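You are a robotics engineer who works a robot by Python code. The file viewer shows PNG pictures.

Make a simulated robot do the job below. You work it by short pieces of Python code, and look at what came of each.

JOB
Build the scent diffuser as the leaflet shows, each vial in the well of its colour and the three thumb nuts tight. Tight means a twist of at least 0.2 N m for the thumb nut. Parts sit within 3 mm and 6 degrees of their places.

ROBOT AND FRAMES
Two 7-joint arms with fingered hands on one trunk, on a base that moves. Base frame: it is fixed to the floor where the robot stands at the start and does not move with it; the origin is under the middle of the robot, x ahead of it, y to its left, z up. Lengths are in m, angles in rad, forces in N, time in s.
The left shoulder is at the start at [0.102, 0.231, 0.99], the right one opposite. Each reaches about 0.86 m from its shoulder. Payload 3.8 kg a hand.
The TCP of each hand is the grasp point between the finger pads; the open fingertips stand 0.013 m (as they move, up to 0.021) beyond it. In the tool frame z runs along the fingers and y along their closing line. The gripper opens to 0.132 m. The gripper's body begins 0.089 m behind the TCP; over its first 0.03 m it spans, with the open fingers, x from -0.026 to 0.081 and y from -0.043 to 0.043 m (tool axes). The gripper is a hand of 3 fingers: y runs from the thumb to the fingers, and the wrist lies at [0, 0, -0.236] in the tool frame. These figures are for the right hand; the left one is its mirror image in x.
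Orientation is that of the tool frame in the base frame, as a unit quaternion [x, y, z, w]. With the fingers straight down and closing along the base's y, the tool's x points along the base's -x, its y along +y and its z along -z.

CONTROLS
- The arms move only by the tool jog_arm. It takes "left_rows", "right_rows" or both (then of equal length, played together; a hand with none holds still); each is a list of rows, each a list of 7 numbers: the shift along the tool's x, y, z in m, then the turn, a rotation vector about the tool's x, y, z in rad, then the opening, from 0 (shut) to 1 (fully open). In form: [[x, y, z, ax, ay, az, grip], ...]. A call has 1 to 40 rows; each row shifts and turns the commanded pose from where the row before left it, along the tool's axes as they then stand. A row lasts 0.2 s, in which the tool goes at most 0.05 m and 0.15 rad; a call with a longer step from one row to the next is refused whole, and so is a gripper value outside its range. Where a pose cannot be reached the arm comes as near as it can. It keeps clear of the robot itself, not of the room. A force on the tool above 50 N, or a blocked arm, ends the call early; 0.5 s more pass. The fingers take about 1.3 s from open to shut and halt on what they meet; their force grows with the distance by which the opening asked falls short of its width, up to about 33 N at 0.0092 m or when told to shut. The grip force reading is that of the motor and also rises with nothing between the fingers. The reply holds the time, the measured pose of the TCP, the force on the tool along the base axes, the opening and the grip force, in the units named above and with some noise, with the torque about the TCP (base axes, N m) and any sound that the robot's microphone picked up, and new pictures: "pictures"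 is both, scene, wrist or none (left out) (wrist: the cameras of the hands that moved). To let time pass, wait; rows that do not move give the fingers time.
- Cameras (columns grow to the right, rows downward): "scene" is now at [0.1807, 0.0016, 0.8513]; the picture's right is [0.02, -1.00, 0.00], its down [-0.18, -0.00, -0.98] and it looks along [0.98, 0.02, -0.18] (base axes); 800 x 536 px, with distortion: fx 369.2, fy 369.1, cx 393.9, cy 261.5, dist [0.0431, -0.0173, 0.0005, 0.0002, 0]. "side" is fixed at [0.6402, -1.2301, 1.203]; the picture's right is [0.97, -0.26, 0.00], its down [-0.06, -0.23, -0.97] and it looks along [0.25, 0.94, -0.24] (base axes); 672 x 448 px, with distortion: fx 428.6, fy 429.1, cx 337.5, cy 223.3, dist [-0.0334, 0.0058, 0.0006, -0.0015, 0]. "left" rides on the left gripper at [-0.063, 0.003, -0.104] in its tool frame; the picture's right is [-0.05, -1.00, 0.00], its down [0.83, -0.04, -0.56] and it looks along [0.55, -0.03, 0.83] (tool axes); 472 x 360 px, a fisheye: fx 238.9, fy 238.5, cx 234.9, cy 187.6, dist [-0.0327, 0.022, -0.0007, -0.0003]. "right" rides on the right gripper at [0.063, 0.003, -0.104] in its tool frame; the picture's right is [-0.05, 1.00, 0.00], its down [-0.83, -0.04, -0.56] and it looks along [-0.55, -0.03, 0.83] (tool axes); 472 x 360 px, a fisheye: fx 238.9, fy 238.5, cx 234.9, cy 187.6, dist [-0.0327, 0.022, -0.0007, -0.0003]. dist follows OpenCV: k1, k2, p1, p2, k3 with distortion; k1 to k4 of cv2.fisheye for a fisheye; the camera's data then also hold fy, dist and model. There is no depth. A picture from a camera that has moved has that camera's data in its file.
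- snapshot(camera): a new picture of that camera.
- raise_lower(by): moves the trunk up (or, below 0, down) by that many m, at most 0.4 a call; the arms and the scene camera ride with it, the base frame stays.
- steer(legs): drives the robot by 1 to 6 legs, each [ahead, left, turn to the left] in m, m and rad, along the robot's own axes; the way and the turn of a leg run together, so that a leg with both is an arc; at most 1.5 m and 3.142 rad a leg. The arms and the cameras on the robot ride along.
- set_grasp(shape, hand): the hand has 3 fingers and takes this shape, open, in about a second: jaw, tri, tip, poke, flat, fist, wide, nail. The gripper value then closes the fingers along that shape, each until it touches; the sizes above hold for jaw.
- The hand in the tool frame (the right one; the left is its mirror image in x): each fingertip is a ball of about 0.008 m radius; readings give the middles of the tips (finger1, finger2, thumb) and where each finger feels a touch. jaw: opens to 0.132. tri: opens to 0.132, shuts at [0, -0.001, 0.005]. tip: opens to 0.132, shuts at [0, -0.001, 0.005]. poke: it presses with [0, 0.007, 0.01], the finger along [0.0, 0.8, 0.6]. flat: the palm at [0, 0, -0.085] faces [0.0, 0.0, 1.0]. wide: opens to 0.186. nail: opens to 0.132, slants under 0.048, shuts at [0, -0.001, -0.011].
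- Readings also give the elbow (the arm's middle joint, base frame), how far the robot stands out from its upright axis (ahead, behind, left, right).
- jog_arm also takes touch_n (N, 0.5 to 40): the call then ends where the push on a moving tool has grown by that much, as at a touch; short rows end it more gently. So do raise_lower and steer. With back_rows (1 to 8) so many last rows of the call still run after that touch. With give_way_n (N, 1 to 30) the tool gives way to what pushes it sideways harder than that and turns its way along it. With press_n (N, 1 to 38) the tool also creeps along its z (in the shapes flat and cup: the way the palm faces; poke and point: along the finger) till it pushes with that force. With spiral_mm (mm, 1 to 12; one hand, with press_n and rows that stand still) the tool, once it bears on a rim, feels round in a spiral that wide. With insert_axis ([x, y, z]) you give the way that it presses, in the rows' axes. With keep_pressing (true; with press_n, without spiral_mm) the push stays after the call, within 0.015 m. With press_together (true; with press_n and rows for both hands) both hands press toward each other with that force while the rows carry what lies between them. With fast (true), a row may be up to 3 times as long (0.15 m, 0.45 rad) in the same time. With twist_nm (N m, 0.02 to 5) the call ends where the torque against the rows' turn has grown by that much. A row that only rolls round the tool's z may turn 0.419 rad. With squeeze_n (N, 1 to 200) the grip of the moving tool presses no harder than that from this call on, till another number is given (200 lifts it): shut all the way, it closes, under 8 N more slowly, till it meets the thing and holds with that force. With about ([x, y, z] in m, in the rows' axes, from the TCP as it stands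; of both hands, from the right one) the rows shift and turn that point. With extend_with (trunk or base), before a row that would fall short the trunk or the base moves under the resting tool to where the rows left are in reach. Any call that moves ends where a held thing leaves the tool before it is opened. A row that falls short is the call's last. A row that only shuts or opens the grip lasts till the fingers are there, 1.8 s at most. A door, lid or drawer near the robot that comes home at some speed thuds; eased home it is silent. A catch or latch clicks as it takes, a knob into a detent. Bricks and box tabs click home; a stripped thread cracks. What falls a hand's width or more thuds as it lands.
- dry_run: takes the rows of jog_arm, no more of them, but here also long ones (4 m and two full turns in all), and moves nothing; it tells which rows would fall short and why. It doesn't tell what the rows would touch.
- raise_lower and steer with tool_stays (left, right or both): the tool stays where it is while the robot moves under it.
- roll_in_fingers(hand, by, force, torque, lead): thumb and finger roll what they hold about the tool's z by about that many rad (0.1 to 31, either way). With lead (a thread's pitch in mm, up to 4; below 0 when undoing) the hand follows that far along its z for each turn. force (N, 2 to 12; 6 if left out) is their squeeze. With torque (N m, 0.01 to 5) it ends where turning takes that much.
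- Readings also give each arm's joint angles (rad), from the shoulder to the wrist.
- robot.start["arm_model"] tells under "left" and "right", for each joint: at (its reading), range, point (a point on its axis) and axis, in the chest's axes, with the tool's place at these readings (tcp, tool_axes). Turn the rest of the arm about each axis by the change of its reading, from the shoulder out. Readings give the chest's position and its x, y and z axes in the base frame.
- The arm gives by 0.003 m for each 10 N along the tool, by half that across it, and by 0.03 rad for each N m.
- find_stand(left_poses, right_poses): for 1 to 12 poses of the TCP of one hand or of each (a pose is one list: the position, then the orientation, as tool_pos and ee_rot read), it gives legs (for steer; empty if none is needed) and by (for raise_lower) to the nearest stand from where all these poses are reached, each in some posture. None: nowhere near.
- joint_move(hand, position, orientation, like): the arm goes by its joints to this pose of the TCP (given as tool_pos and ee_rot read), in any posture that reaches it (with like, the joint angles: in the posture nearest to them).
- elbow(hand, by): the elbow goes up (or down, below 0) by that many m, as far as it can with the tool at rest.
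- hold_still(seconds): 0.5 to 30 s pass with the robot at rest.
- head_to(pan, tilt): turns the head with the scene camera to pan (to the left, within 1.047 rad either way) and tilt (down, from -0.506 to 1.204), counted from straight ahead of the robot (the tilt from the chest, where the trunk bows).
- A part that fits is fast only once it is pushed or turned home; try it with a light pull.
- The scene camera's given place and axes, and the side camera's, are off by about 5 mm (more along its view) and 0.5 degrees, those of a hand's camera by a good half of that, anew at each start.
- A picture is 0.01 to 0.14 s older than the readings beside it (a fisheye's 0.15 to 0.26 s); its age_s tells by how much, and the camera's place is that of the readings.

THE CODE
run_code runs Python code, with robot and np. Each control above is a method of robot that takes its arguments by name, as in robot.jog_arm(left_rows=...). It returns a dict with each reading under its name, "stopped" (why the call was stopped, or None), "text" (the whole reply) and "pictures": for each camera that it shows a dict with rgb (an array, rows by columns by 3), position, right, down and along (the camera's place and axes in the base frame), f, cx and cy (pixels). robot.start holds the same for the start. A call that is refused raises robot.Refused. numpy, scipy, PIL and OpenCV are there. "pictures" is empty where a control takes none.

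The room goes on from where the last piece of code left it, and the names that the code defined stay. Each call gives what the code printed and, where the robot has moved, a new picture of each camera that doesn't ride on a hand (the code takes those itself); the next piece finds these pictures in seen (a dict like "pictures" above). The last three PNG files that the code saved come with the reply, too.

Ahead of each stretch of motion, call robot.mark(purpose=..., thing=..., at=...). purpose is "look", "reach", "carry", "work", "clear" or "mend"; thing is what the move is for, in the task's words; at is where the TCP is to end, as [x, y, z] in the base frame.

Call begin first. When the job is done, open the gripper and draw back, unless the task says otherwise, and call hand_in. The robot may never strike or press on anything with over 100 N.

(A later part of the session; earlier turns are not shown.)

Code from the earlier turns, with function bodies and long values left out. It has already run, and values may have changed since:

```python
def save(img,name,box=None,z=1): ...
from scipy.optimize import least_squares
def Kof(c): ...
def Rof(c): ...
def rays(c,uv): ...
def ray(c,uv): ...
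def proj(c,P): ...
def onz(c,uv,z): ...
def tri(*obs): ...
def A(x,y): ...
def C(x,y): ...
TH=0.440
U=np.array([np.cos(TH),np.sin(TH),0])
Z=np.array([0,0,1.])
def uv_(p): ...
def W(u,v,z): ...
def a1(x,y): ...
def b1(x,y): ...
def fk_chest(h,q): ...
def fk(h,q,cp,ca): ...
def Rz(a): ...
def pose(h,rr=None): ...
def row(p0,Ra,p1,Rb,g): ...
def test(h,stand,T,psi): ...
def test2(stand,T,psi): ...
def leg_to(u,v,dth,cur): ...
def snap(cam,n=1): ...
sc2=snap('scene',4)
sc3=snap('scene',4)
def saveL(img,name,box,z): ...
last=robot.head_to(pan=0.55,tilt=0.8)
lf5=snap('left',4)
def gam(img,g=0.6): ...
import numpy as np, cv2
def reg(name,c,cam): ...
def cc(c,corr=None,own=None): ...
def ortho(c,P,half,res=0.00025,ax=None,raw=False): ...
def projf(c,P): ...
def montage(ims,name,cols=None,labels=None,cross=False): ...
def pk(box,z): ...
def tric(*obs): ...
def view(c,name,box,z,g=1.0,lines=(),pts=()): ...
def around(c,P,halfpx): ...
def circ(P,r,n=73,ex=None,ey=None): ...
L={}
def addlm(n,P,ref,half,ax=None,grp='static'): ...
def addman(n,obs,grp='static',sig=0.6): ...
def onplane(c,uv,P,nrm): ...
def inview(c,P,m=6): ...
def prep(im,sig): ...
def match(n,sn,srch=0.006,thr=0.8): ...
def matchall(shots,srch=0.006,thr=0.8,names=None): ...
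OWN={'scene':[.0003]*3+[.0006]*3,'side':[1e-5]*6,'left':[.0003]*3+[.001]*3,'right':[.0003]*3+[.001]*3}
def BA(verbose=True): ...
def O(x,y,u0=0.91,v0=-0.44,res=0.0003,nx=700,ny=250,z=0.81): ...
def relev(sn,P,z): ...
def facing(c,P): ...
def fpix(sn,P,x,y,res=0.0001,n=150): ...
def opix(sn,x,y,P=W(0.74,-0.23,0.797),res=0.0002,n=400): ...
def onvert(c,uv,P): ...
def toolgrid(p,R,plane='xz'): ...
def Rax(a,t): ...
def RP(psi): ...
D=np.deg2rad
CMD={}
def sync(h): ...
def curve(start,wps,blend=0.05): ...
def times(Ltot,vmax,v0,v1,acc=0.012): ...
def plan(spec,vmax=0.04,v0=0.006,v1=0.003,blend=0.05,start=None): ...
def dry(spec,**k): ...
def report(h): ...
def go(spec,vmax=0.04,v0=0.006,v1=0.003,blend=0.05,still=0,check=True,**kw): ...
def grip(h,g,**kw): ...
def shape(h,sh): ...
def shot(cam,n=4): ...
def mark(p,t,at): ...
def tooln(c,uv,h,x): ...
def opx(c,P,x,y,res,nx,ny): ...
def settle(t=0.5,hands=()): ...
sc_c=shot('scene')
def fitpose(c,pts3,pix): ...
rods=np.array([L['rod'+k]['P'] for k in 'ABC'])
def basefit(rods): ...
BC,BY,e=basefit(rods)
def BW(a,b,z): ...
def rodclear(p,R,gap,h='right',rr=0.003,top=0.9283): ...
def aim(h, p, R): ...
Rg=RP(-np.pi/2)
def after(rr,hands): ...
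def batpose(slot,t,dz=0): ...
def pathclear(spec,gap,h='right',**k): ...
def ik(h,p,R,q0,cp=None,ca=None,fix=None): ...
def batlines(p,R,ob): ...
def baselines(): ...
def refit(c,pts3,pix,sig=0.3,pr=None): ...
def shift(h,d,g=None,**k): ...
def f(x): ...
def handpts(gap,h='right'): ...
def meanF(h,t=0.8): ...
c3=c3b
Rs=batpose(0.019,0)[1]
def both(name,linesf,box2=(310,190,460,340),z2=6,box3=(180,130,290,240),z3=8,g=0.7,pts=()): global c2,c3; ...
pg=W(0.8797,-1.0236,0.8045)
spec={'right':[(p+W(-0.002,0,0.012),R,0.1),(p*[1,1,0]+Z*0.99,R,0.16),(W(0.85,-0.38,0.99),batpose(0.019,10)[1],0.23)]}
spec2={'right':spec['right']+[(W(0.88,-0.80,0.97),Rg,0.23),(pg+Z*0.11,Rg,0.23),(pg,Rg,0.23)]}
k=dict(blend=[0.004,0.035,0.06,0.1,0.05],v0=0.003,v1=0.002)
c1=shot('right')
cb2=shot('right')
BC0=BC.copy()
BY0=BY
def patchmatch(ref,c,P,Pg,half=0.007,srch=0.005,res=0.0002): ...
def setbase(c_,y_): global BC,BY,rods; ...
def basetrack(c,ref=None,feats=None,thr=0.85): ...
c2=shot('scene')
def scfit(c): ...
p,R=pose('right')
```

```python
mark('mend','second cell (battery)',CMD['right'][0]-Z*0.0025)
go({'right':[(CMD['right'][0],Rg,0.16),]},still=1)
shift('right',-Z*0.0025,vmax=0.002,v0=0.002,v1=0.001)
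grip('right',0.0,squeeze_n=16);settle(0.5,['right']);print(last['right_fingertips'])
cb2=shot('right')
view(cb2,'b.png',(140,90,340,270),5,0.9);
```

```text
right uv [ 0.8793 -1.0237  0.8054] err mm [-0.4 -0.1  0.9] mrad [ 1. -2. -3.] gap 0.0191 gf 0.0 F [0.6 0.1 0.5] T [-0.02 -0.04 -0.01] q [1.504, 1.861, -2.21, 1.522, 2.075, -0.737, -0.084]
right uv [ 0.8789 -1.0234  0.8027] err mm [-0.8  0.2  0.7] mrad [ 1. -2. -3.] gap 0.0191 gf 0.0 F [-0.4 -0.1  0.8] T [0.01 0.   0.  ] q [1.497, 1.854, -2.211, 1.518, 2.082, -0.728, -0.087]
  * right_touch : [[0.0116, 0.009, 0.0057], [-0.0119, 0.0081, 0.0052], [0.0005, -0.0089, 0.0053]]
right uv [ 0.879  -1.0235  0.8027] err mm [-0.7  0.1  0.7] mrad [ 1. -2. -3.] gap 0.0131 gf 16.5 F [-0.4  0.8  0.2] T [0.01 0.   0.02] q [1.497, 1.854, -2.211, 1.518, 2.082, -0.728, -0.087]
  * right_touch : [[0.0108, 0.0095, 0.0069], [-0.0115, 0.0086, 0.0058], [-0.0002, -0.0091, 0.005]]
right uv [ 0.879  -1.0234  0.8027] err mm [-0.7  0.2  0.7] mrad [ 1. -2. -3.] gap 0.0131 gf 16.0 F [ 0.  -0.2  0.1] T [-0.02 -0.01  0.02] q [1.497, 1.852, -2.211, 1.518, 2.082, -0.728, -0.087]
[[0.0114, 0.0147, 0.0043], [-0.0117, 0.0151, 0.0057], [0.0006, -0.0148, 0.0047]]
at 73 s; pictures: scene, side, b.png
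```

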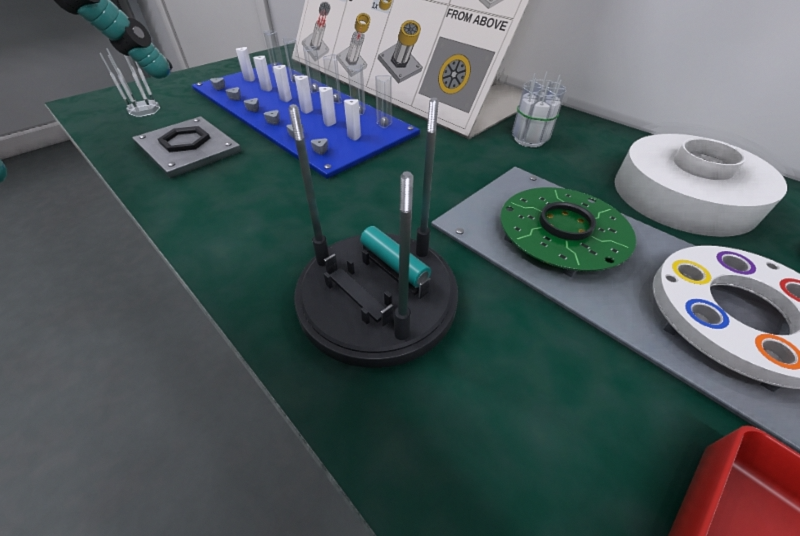

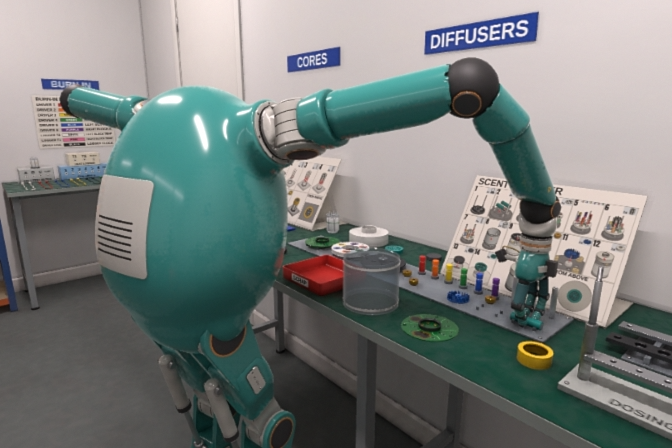

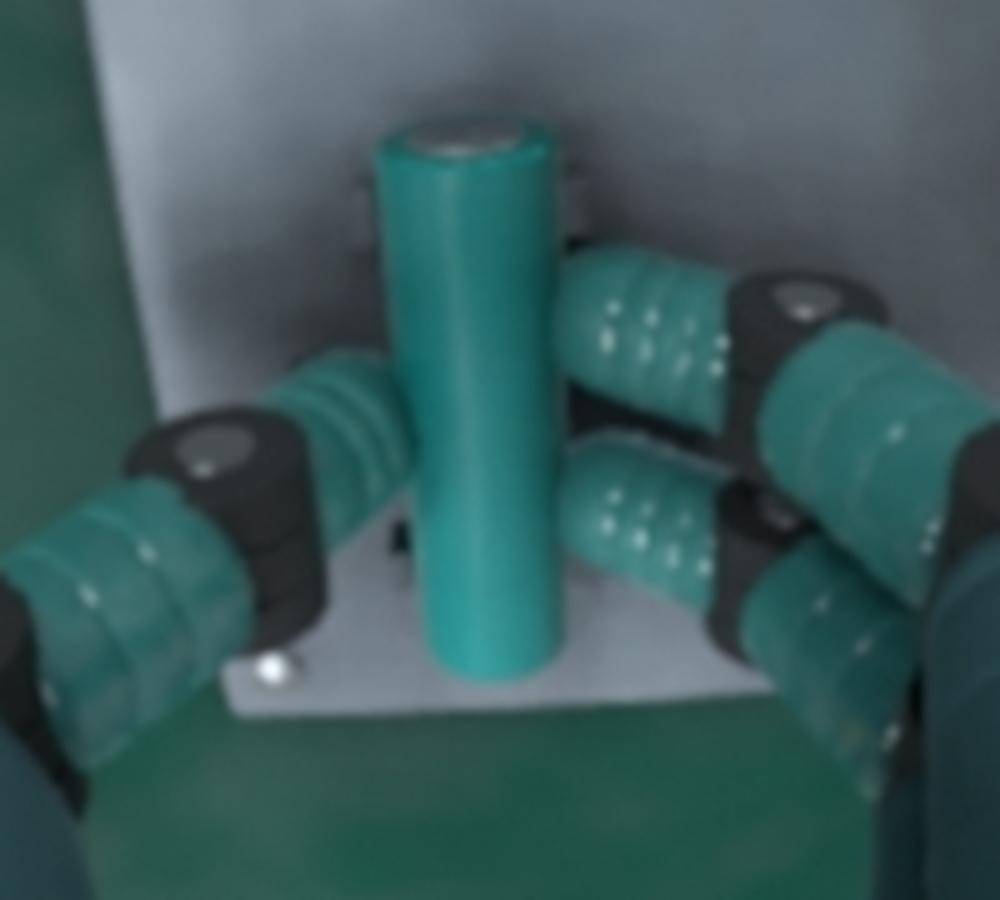

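```python
OB=np.array([-0.0003,0.0,0.0070])
pt,Rt=batpose(-0.019,14,0.0195)
p0=CMD['right'][0]
spec={'right':[(p0+Z*0.06,Rg,0),(W(0.88,-0.78,0.97),Rg,0),(W(0.82,-0.38,0.99),batpose(0,5)[1],0),(pt*[1,1,0]+Z*0.995,Rt,0),(pt,Rt,0)]}
k=dict(blend=[0.03,0.1,0.06,0.04],v0=0.004,v1=0.002)
print(pathclear(spec,0.016,**k),dry(spec,**k),rodclear(*batpose(-0.019,14,0),0.02))
mark('carry','second cell (battery)',batpose(-0.019,14,0.001)[0])
go(spec,still=2,**k)
p,R=CMD['right']
both('a.png',batlines(p,R,OB)+baselines(),box2=(290,200,440,350),box3=(170,130,280,240))
c1=shot('right');view(c1,'b.png',(120,60,340,290),4,0.7);
```

```text
(31, np.float64(11.1), array([160., 126.,  94.,  65.,  50.,  54.,  46.,  28.,  28.,  27.,  16.,  11.])) (30, 'every row is in reach') [(np.float64(8.7), [0.048, 0.013, -0.101]), (np.float64(28.2), [-0.012, 0.044, -0.047]), (np.float64(17.3), [-0.026, 0.031, -0.101])]
  * right_touch : [[0.0118, 0.0095, 0.0057], [-0.0116, 0.0103, 0.0061], [0.0003, -0.009, 0.005]]
right uv [ 0.7162 -0.2302  0.8346] err mm [ 1.8 -0.1 -1.2] mrad [-2. -1. -3.] gap 0.013 gf 15.7 F [ 0.3 -0.5 -0.3] T [-0.01 -0.02  0.01] q [1.998, -0.024, -1.752, 1.541, 1.499, -1.203, 2.297]
at 87 s; pictures: scene, side, a.png, b.png
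```

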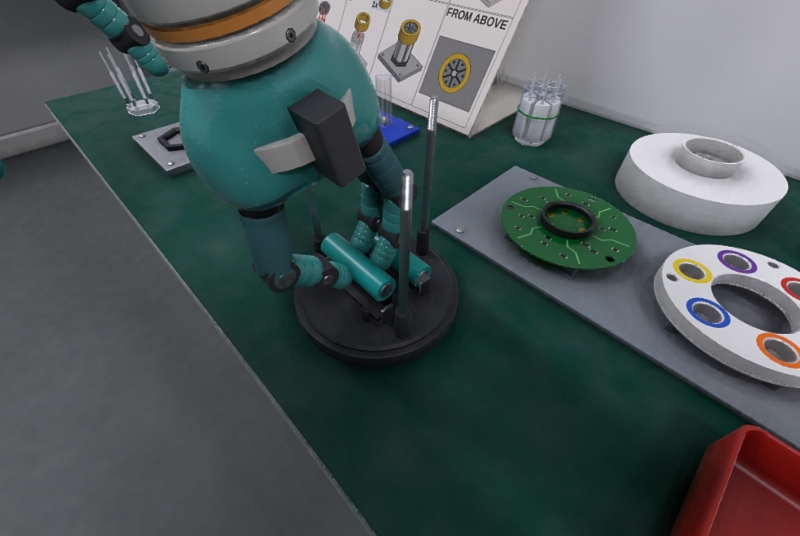

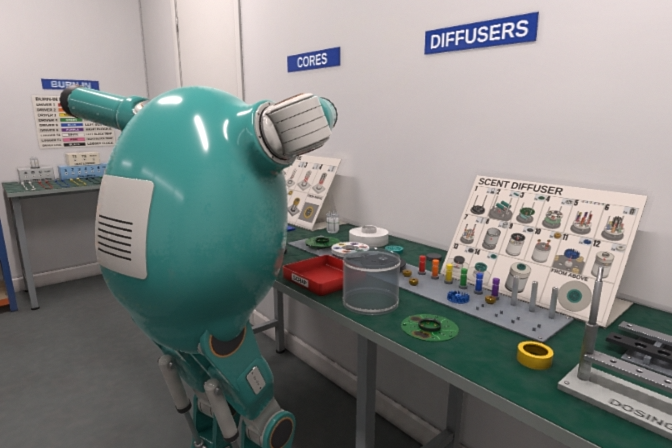

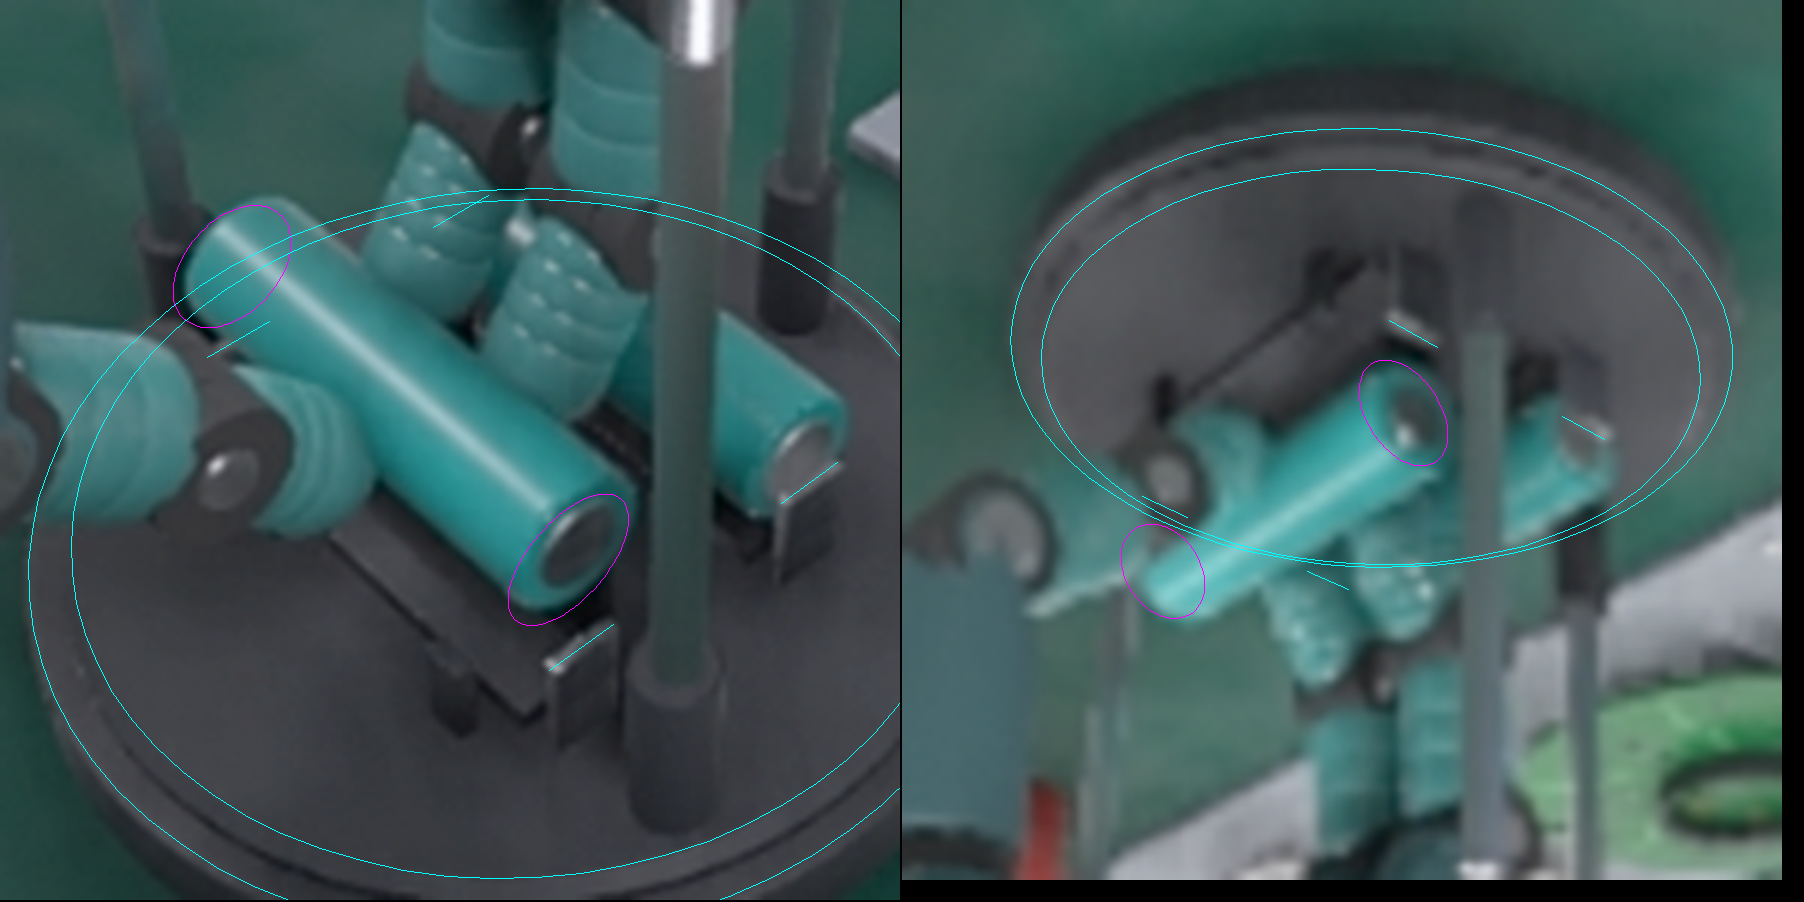

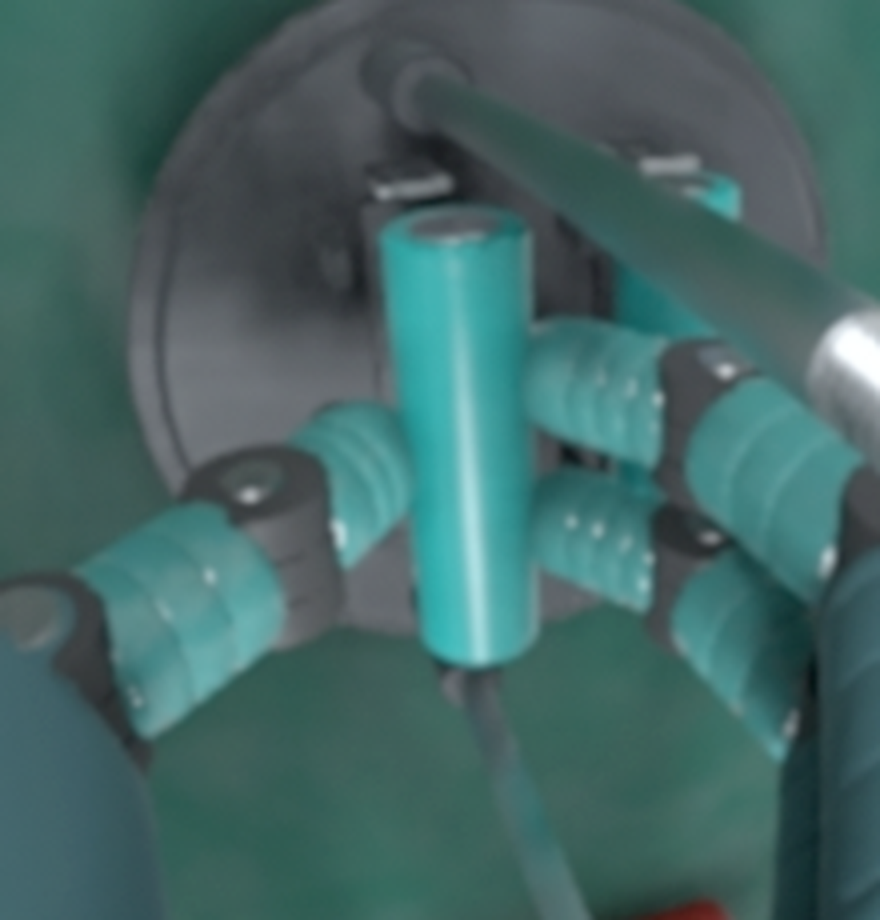

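```python
q2=pk((290,200),6);q3=pk((170,130),8)
cm=p+R@OB
def f(x):
    return np.r_[projf(cc(c2),cm+x[:3]-R[:,0]*x[3])[0]-q2(577,547),(projf(cc(c3),cm+x[:3]+R[:,0]*x[3])[0]-q3(1408-902,417))*1.5,(x[3]-0.0323)/0.001]
o=least_squares(f,[0,0,0,0.0325],x_scale=0.001);print(uv_(o.x[:3])*1000,o.x[3],o.fun)
cen=cm+o.x[:3];d=BW(-0.019,0,0.8105)-cen;print(uv_(d)*1000)
pc0=CMD['right'][0];OB=R.T@(cen-p)
mark('work','second cell (battery)',pc0+d)
go({'right':[(pc0+d*[1,1,0.2],R,0),(pc0+d-Z*0.003,R,0)]},vmax=0.003,v0=0.002,v1=0.002,blend=0.002,touch_n=14,squeeze_n=28)
meanF('right',0.5);print(last['right_fingertips'])
both('a.png',batlines(BW(-0.019,0,0.8105),Rs,np.zeros(3))+baselines(),box2=(290,200,440,350),box3=(170,130,280,240))
```

```text
[1.4202 0.0812 0.3731] 0.032090108004128926 [-0.1965  0.3506  0.3531  0.3401 -0.2099]
[ -1.4202  -0.0812 -18.8731]
  * right_touch : [[0.0121, 0.0101, 0.005], [-0.0121, 0.0102, 0.0054], [0.0005, -0.0077, 0.0035]]
  * heard : snap
right uv [ 0.7143 -0.2305  0.8162] err mm [ 1.4 -0.4  2.3] mrad [-2. -6. -3.] gap 0.0138 gf 27.8 F [-0.  -2.6  9.2] T [-0.    0.02  0.02] q [1.979, -0.052, -1.791, 1.518, 1.484, -1.171, 2.309]
  * right_touch : [[0.0108, 0.0095, 0.0055], [-0.0118, 0.0101, 0.0055], [-0.0006, -0.0081, 0.004]]
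right uv [ 0.7143 -0.2305  0.8159] err mm [ 1.4 -0.4  2. ] mrad [-2. -6. -3.] gap 0.0138 gf 28.5 F [ 0.5 -1.2 10.2] T [-0.02 -0.04  0.02] q [1.979, -0.054, -1.791, 1.518, 1.484, -1.171, 2.309]
[('right_mean force', array([ 0.21, -1.87,  8.52]))]
[[0.012, 0.014, 0.0051], [-0.0122, 0.0132, 0.0054], [-0.0005, -0.0138, 0.0028]]
at 92 s; pictures: scene, side, a.png
```

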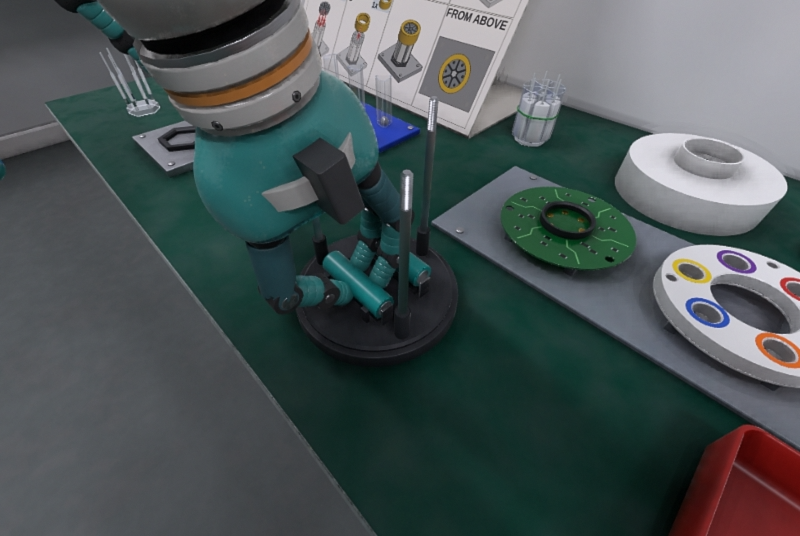

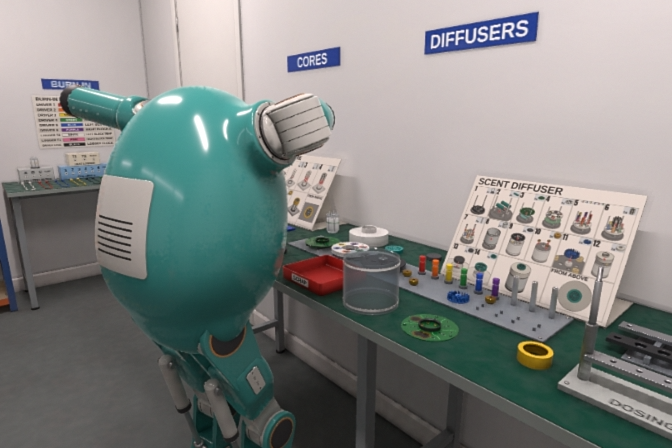

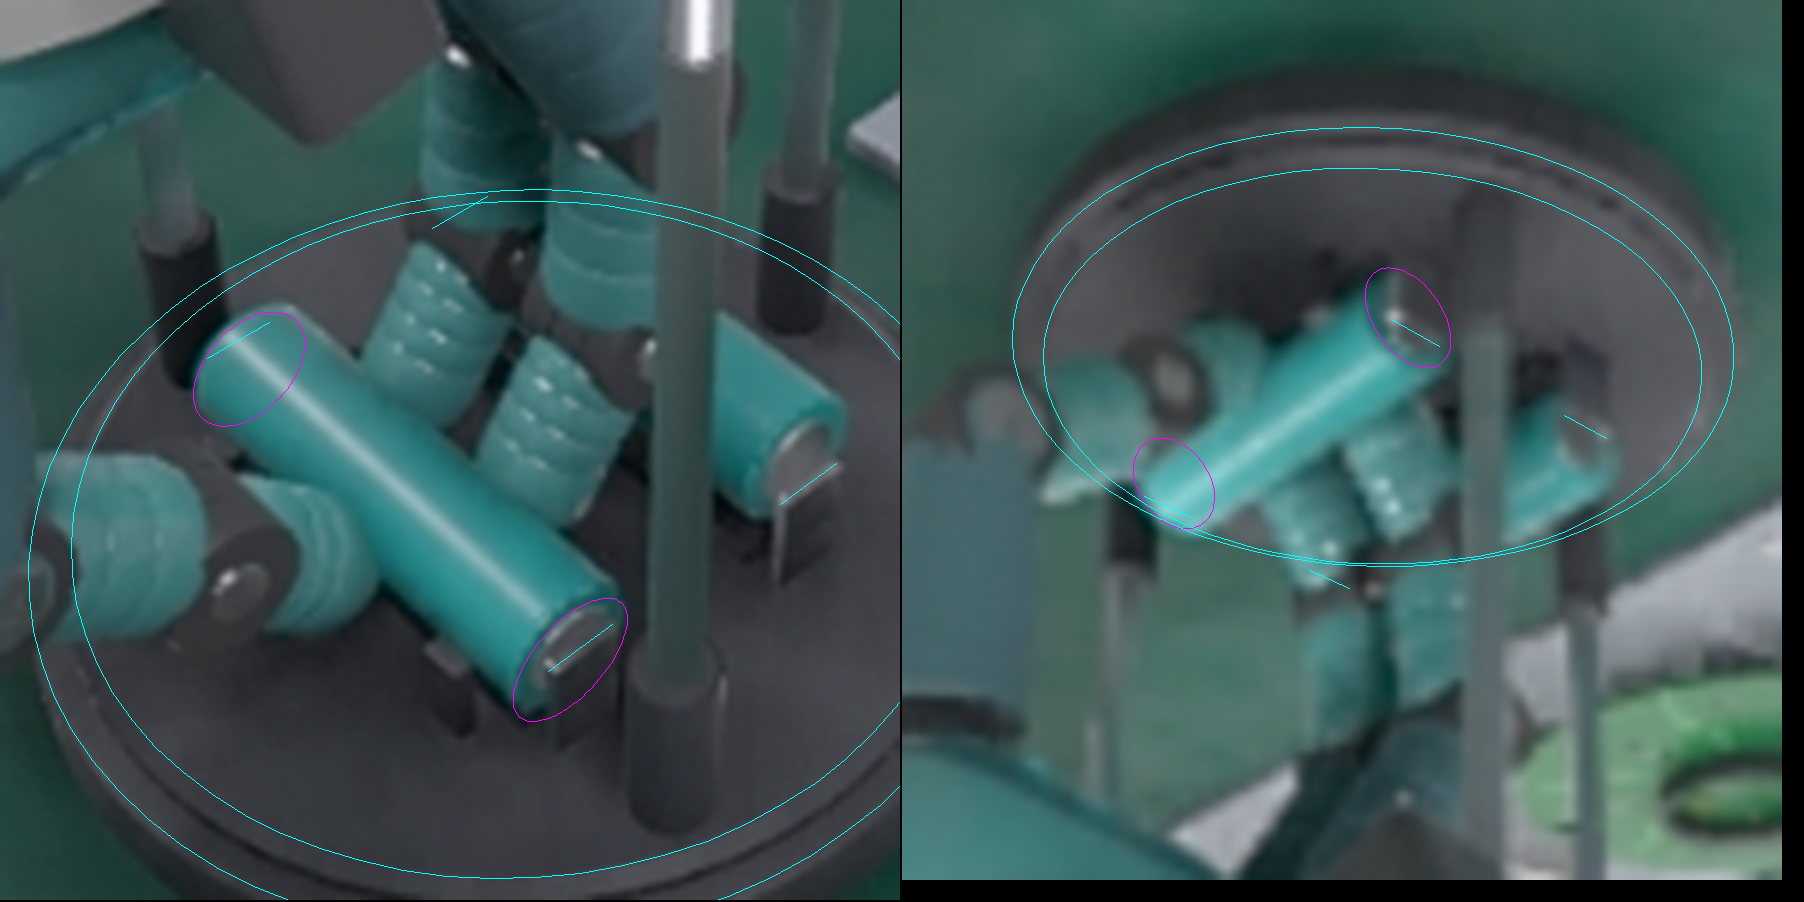

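```python
def presspose(t,z,dv=-0.003):
    R=Rax(Rz(TH+BY)@[0,1,0],-D(t))@RP(BY);return BW(0.019,dv,z)-R@np.array([0,0,0.005]),R
for t in(0,3,6):
    for dv in(0,-0.004,-0.008): print(t,dv,[x[0] for x in rodclear(*presspose(t,0.8225,dv),-0.004)])
p,R=CMD['right']
pp,Rp=presspose(3,0.84,-0.004)
spec={'right':[(p+Z*0.004,R,0.17),(p*[1,1,0]+Z*0.925+U*0.008,R,0.1),(BW(0.0,0,0.975),presspose(8,0)[1]@Rax([0,0,1],D(45)),0.0),(pp*[1,1,0]+Z*0.945,Rp,0.0),(pp,Rp,0.0)]}
k=dict(blend=[0.002,0.02,0.03,0.02],v0=0.002,v1=0.002,vmax=0.03)
print(uv_(spec['right'][2][1][:,0]),pathclear(spec,0.01,**k),dry(spec,**k))
```

```text
0 0 [np.float64(7.3), np.float64(-0.2), np.float64(7.3)]
0 -0.004 [np.float64(10.0), np.float64(0.2), np.float64(5.5)]
0 -0.008 [np.float64(13.2), np.float64(0.2), np.float64(4.8)]
3 0 [np.float64(3.5), np.float64(1.4), np.float64(3.5)]
3 -0.004 [np.float64(7.0), np.float64(1.8), np.float64(0.5)]
3 -0.008 [np.float64(10.7), np.float64(1.8), np.float64(-0.7)]
6 0 [np.float64(1.9), np.float64(3.5), np.float64(1.9)]
6 -0.004 [np.float64(5.9), np.float64(3.7), np.float64(-2.1)]
6 -0.008 [np.float64(9.9), np.float64(3.7), np.float64(-5.8)]
[-0.681   0.7257 -0.0984] (28, np.float64(3.3), array([35., 31., 28., 24., 21., 18., 16., 11., 11., 10., 10.,  3.])) (27, 'every row is in reach')
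at 97 s; pictures: scene, side
```

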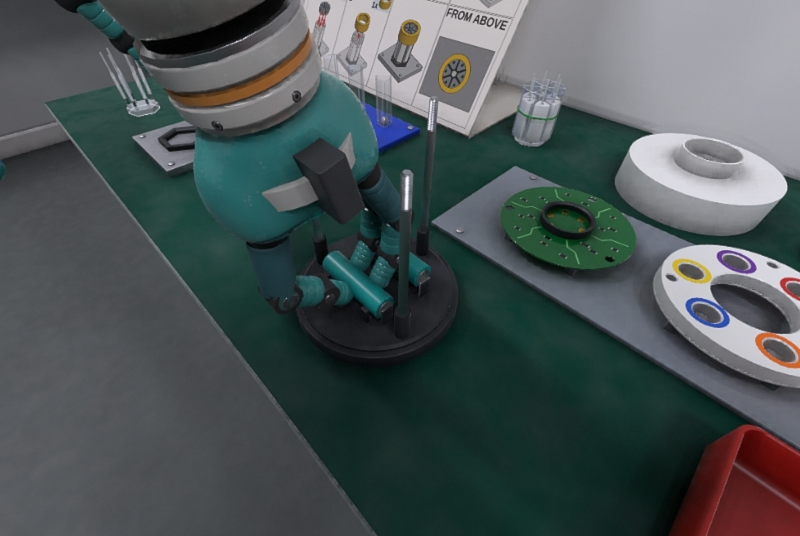

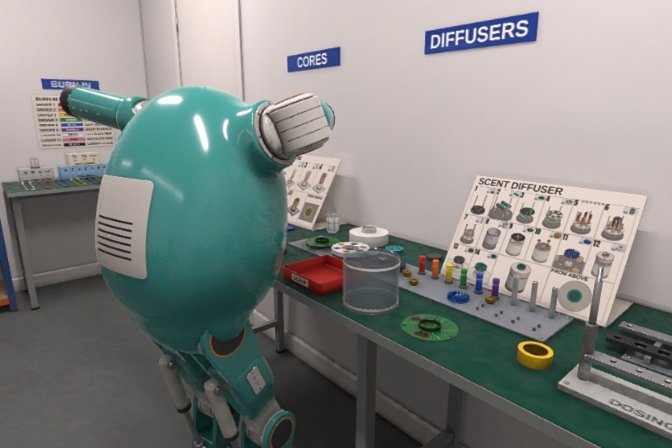

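```python
OFF=W(0.0014,0,0.0003)   # true minus commanded, near the base
mark('clear','second cell (battery)',p*[1,1,0]+Z*0.93)
go({'right':[(p+Z*0.002,R,0.17)]},vmax=0.002,v0=0.002,v1=0.002,still=2,squeeze_n=200)
p,R=CMD['right']
pp,Rp=presspose(1.3,0.846,-0.001);pp=pp-OFF
spec={'right':[(p*[1,1,0]+Z*0.85,R,0.17),(p*[1,1,0]+Z*0.925+U*0.008,R,0.1),(BW(0.0,0,0.975),presspose(8,0)[1]@Rax([0,0,1],D(45)),0.0),(pp*[1,1,0]+Z*0.945,Rp,0.0),(pp,Rp,0.0)]}
k=dict(blend=[0.002,0.02,0.03,0.02],v0=0.003,v1=0.002,vmax=0.03)
print(pathclear(spec,0.01,**k),dry(spec,**k))
mark('reach','first cell (battery)',pp)
go(spec,still=2,**k);print(last['right_fingertips'])
p,R=pose('right')
both('a.png',batlines(BW(0.019,0,0.8173),Rs,np.zeros(3))+baselines(),box2=(290,60,490,340),z2=4,box3=(160,130,300,320),z3=6,pts=list(rods)+[p+R@np.array(t) for t in last['right_fingertips']])
c1=shot('right');view(c1,'b.png',(0,0,472,360),2.5,0.7);
```

```text
* right_touch : [None, None, [-0.0002, -0.0188, 0.0145]]
right uv [ 0.7135 -0.2292  0.8153] err mm [ 0.6  0.9 -0.6] mrad [-0. -5.  0.] gap 0.0214 gf 0.1 F [-0.6 -0.1  1.8] T [0.   0.   0.01] q [1.977, -0.054, -1.792, 1.517, 1.484, -1.169, 2.307]
(28, np.float64(9.1), array([36., 32., 29., 26., 23., 20., 18., 14., 14.,  9.,  9.,  9.])) (27, 'every row is in reach')
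right uv [ 0.7521 -0.2321  0.8485] err mm [-0.4  0.3 -2.2] mrad [-3. -3. -0.] gap 0.0 gf 33.1 F [-0.3 -0.1 -0.2] T [0.01 0.03 0.01] q [1.831, 0.131, -1.597, 1.443, 1.592, -1.262, 0.401]
[[0.012, 0.0005, 0.0045], [-0.0118, 0.0004, 0.0039], [-0.0002, 0.001, 0.0007]]
at 108 s; pictures: scene, side, a.png, b.png
```

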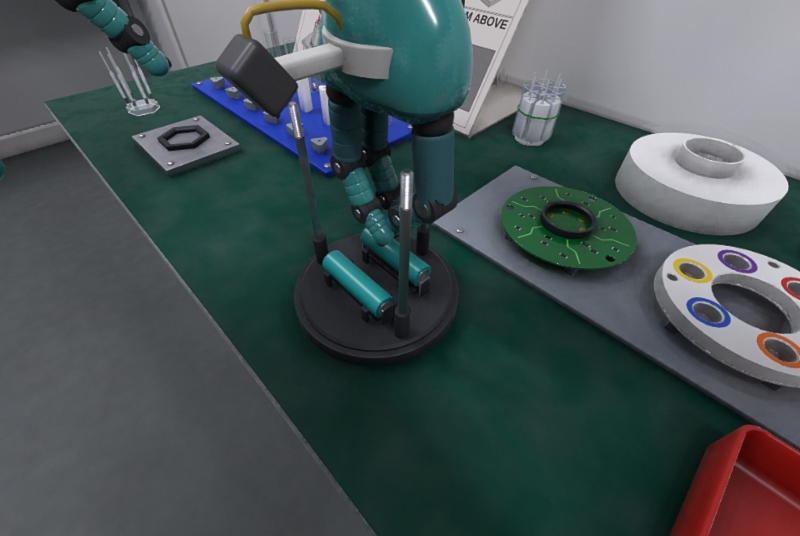

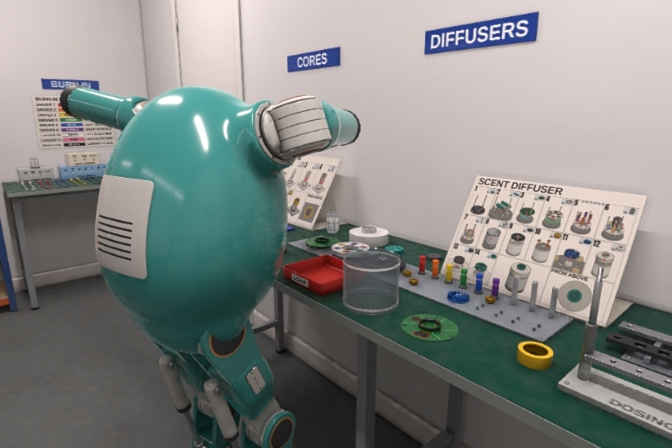

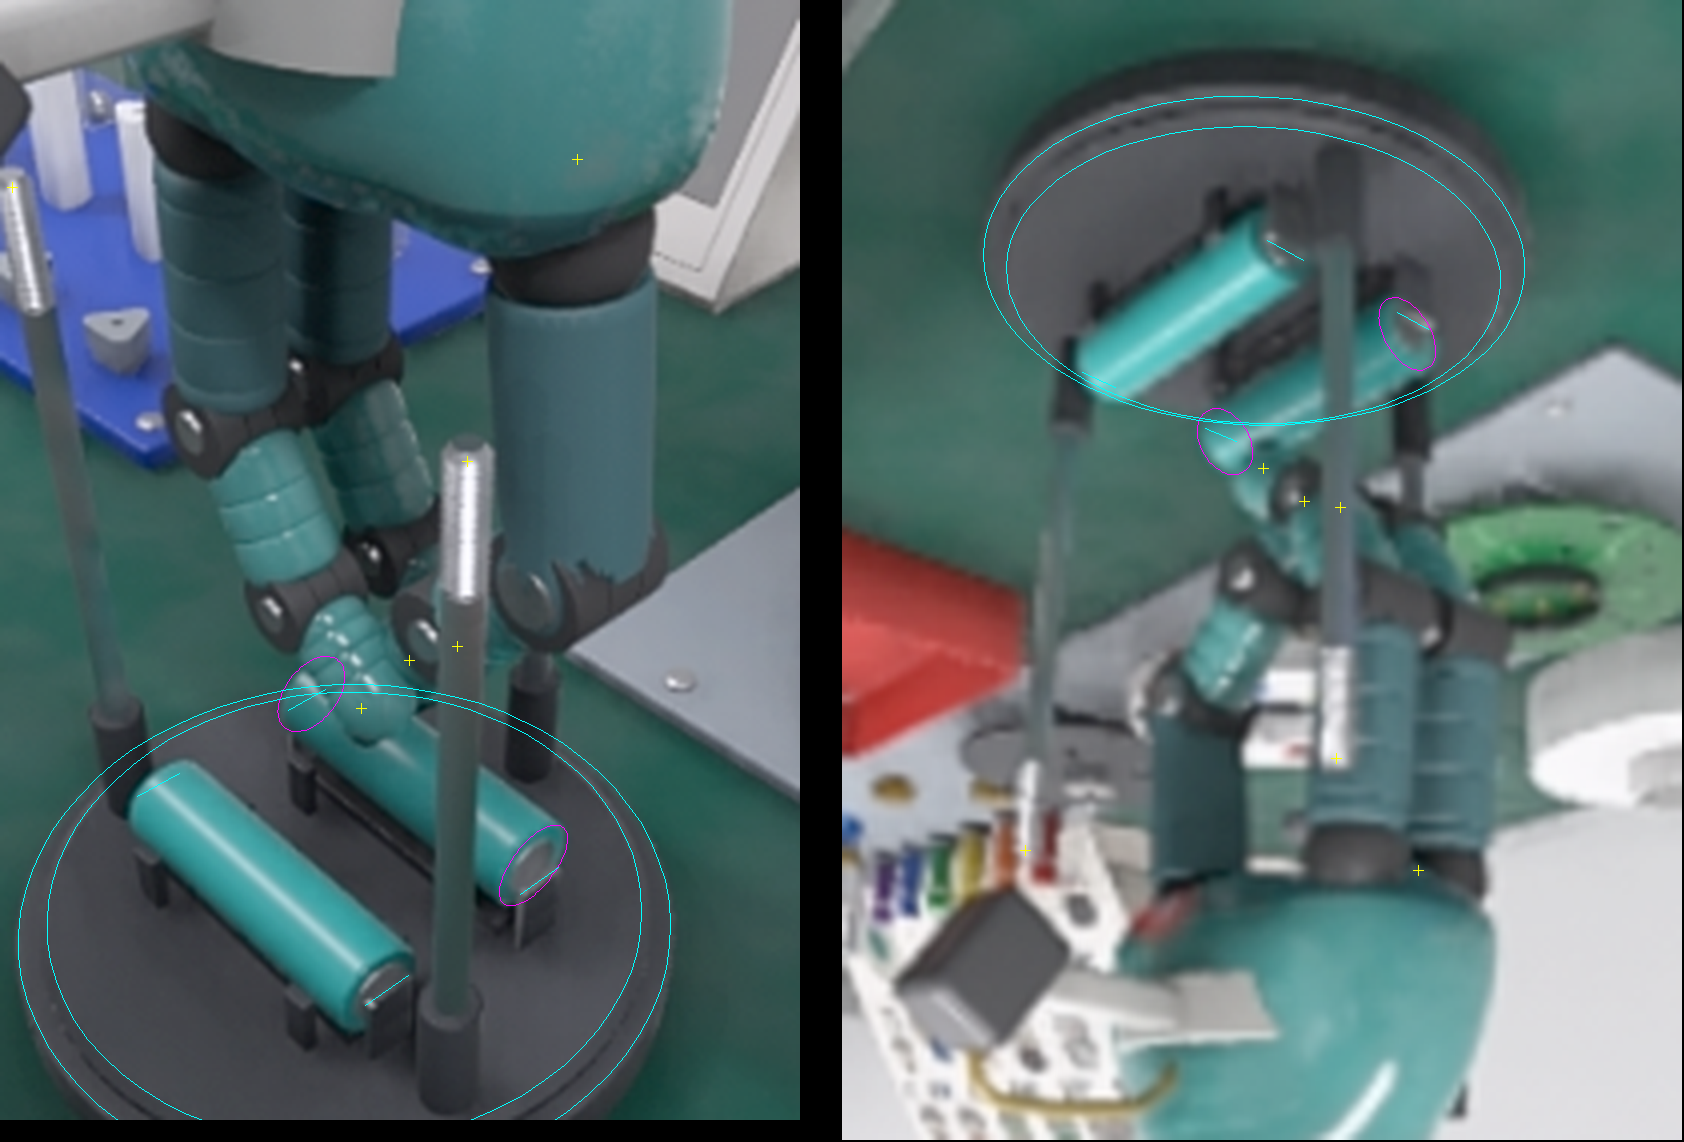

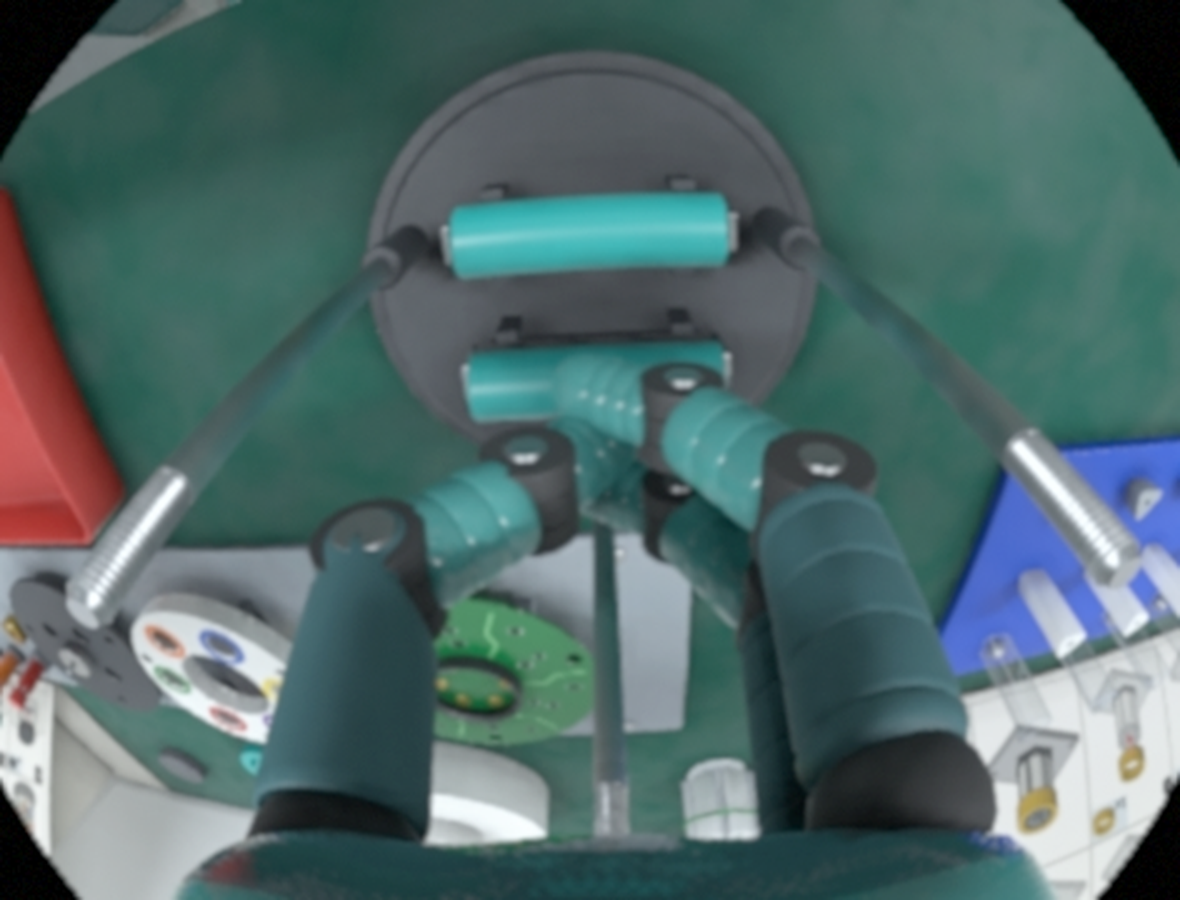

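```python
mark('work','first cell (battery)',pp*[1,1,0]+Z*0.83)
go({'right':[(CMD['right'][0]-Z*0.025,CMD['right'][1],0)]},vmax=0.003,v0=0.003,v1=0.002,touch_n=16)
meanF('right',0.5);print(last['right_fingertips'])
both('a.png',batlines(BW(0.019,0,0.8115),Rs,np.zeros(3))+batlines(BW(-0.019,0,0.8115),Rs,np.zeros(3)),box2=(300,200,450,350),box3=(180,130,290,240))
```

```text
STOPPED: stopped in row 9 (right hand): the force on the tool changed by as much as was asked; the commanded pose now lies on the row's line, as far along as the tool got
  * heard : snap
  * stopped in row 9 (right hand) : the force on the tool changed by as much as was asked; the commanded pose now lies on the row's line, as far along as the tool got
right uv [ 0.7529 -0.232   0.8307] err mm [0.4 0.4 5. ] mrad [-2. -5. -0.] gap 0.0 gf 33.4 F [ 0.  -0.9  3.9] T [-0.02  0.04  0.01] q [1.808, 0.112, -1.625, 1.419, 1.574, -1.234, 0.398]
right uv [ 0.7528 -0.2316  0.8312] err mm [-0.1  0.4  0.5] mrad [3. 3. 0.] gap 0.0 gf 33.1 F [ 1.1 -1.3  4.9] T [-0.02 -0.04  0.  ] q [1.808, 0.11, -1.625, 1.417, 1.574, -1.236, 0.396]
[('right_mean force', array([ 0.32, -0.78,  4.04]))]
[[0.0118, -0.0003, 0.0032], [-0.0123, -0.0005, 0.0035], [-0.0002, 0.001, 0.0007]]
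at 114 s; pictures: scene, side, a.png
```

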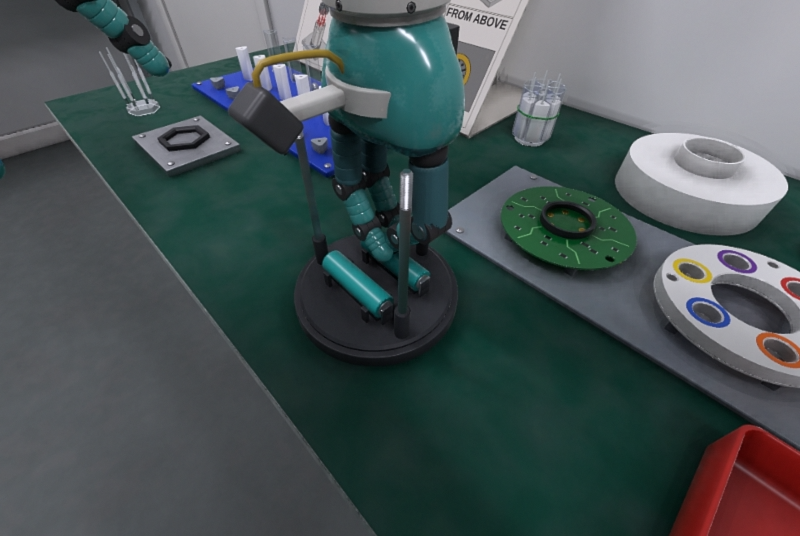

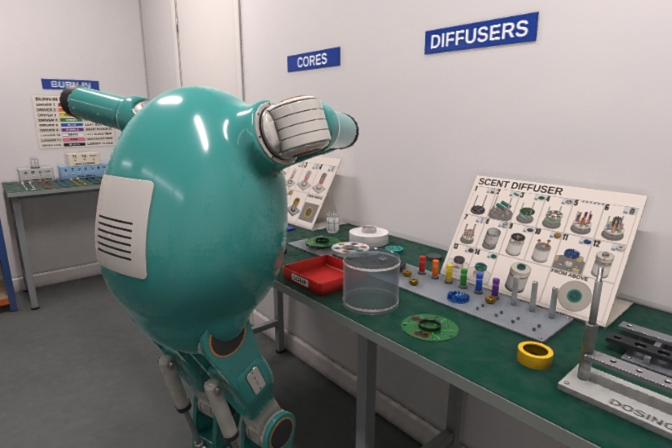

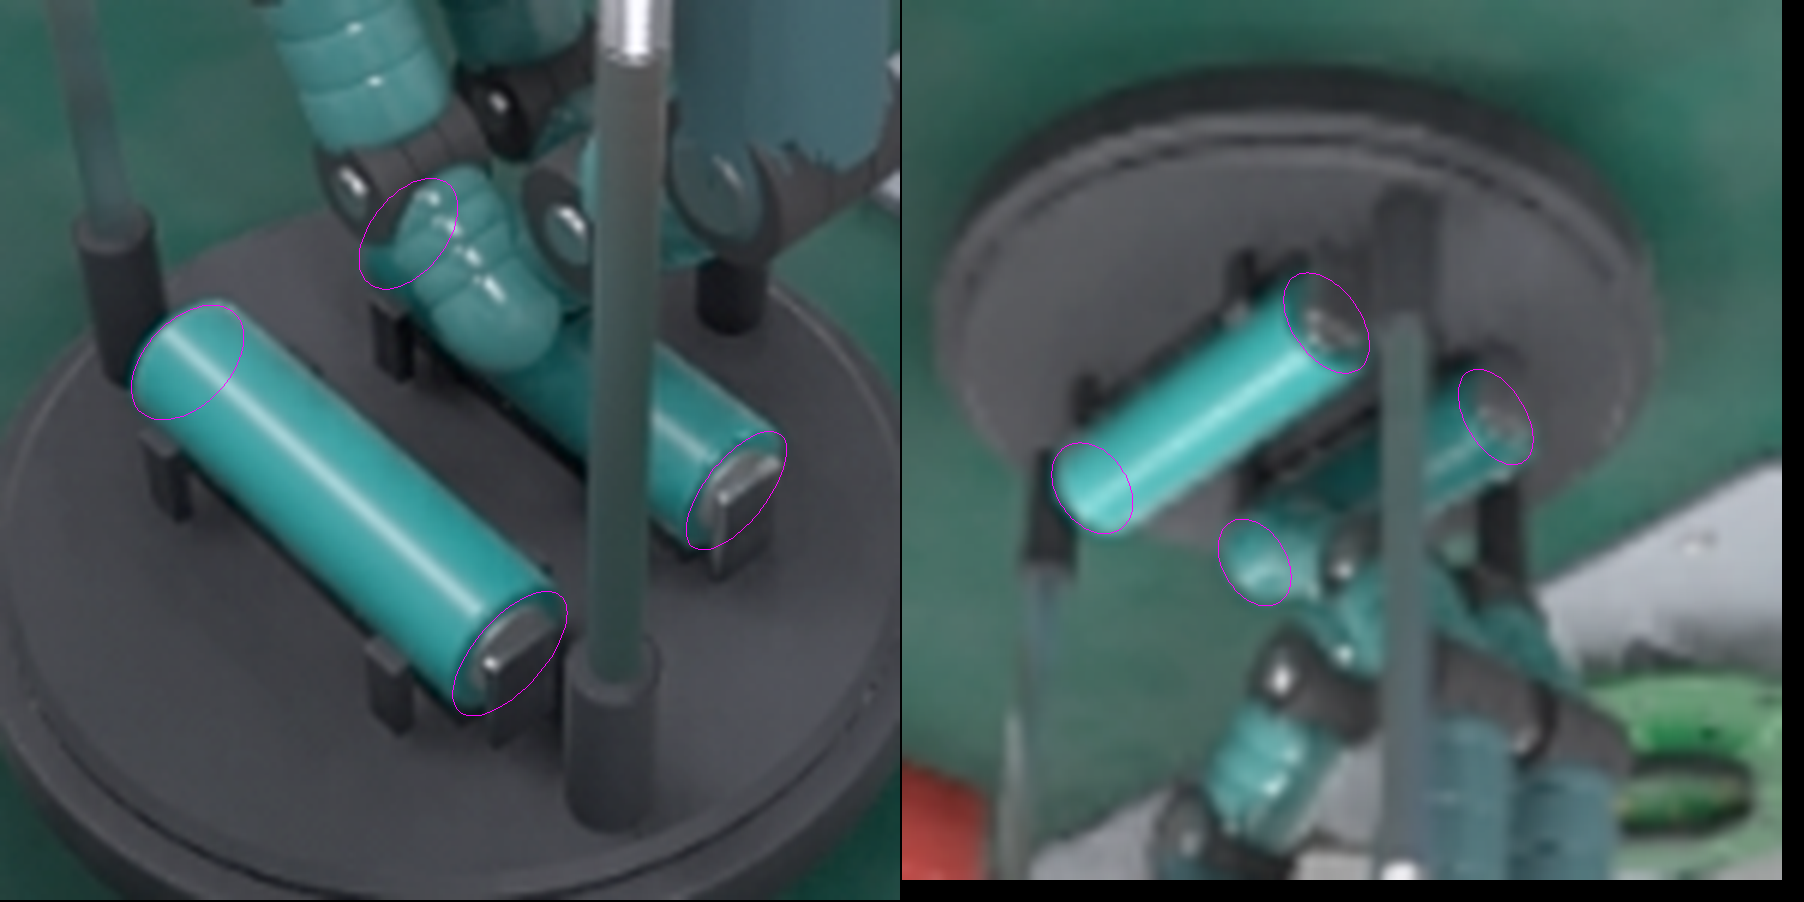

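```python
zb=np.mean([L['pcb%d'%i]['P'][2] for i in range(6)]);print(zb,[uv_(L['pcb%d'%i]['P']) for i in range(6)])
Pp=W(0.9115,-0.298,zb)
c2=shot('scene',8);matchall([c2['name']],0.004,0.8);scfit(c2);scP=c2
montage([gam(ortho(c,Pp,0.068,0.00017),0.75) for c in (scP,lf5,sc2,sc3)],'a.png',2,None,True)
montage([view(scP,None,(490,175,650,295),6,0.55),view(sc2,None,(305,385,425,475),8,0.55)],'b.png',1)
```

```text
0.8002943510037982 [array([ 0.8996, -0.2522,  0.8003]), array([ 0.8724, -0.2877,  0.8004]), array([ 0.88  , -0.3228,  0.8   ]), array([ 0.909 , -0.3405,  0.8001]), array([ 0.9526, -0.3156,  0.8008]), array([ 0.9448, -0.2728,  0.8002])]
sc55 14; 
own [-0.  -0.1 -0.  -0.1 -0.1  0.2] res [ 0.1  0.1  0.1  0.  -0.1 -0.1 -0.   0.   0.  -0.1  0.2  0.1  0.  -0.   0.  -0.   0.1  0.  -0.1  0.1 -0.   0.  -0.1 -0.1 -0.1  0.1 -0.  -0. ]
at 120 s; pictures: a.png, b.png
```

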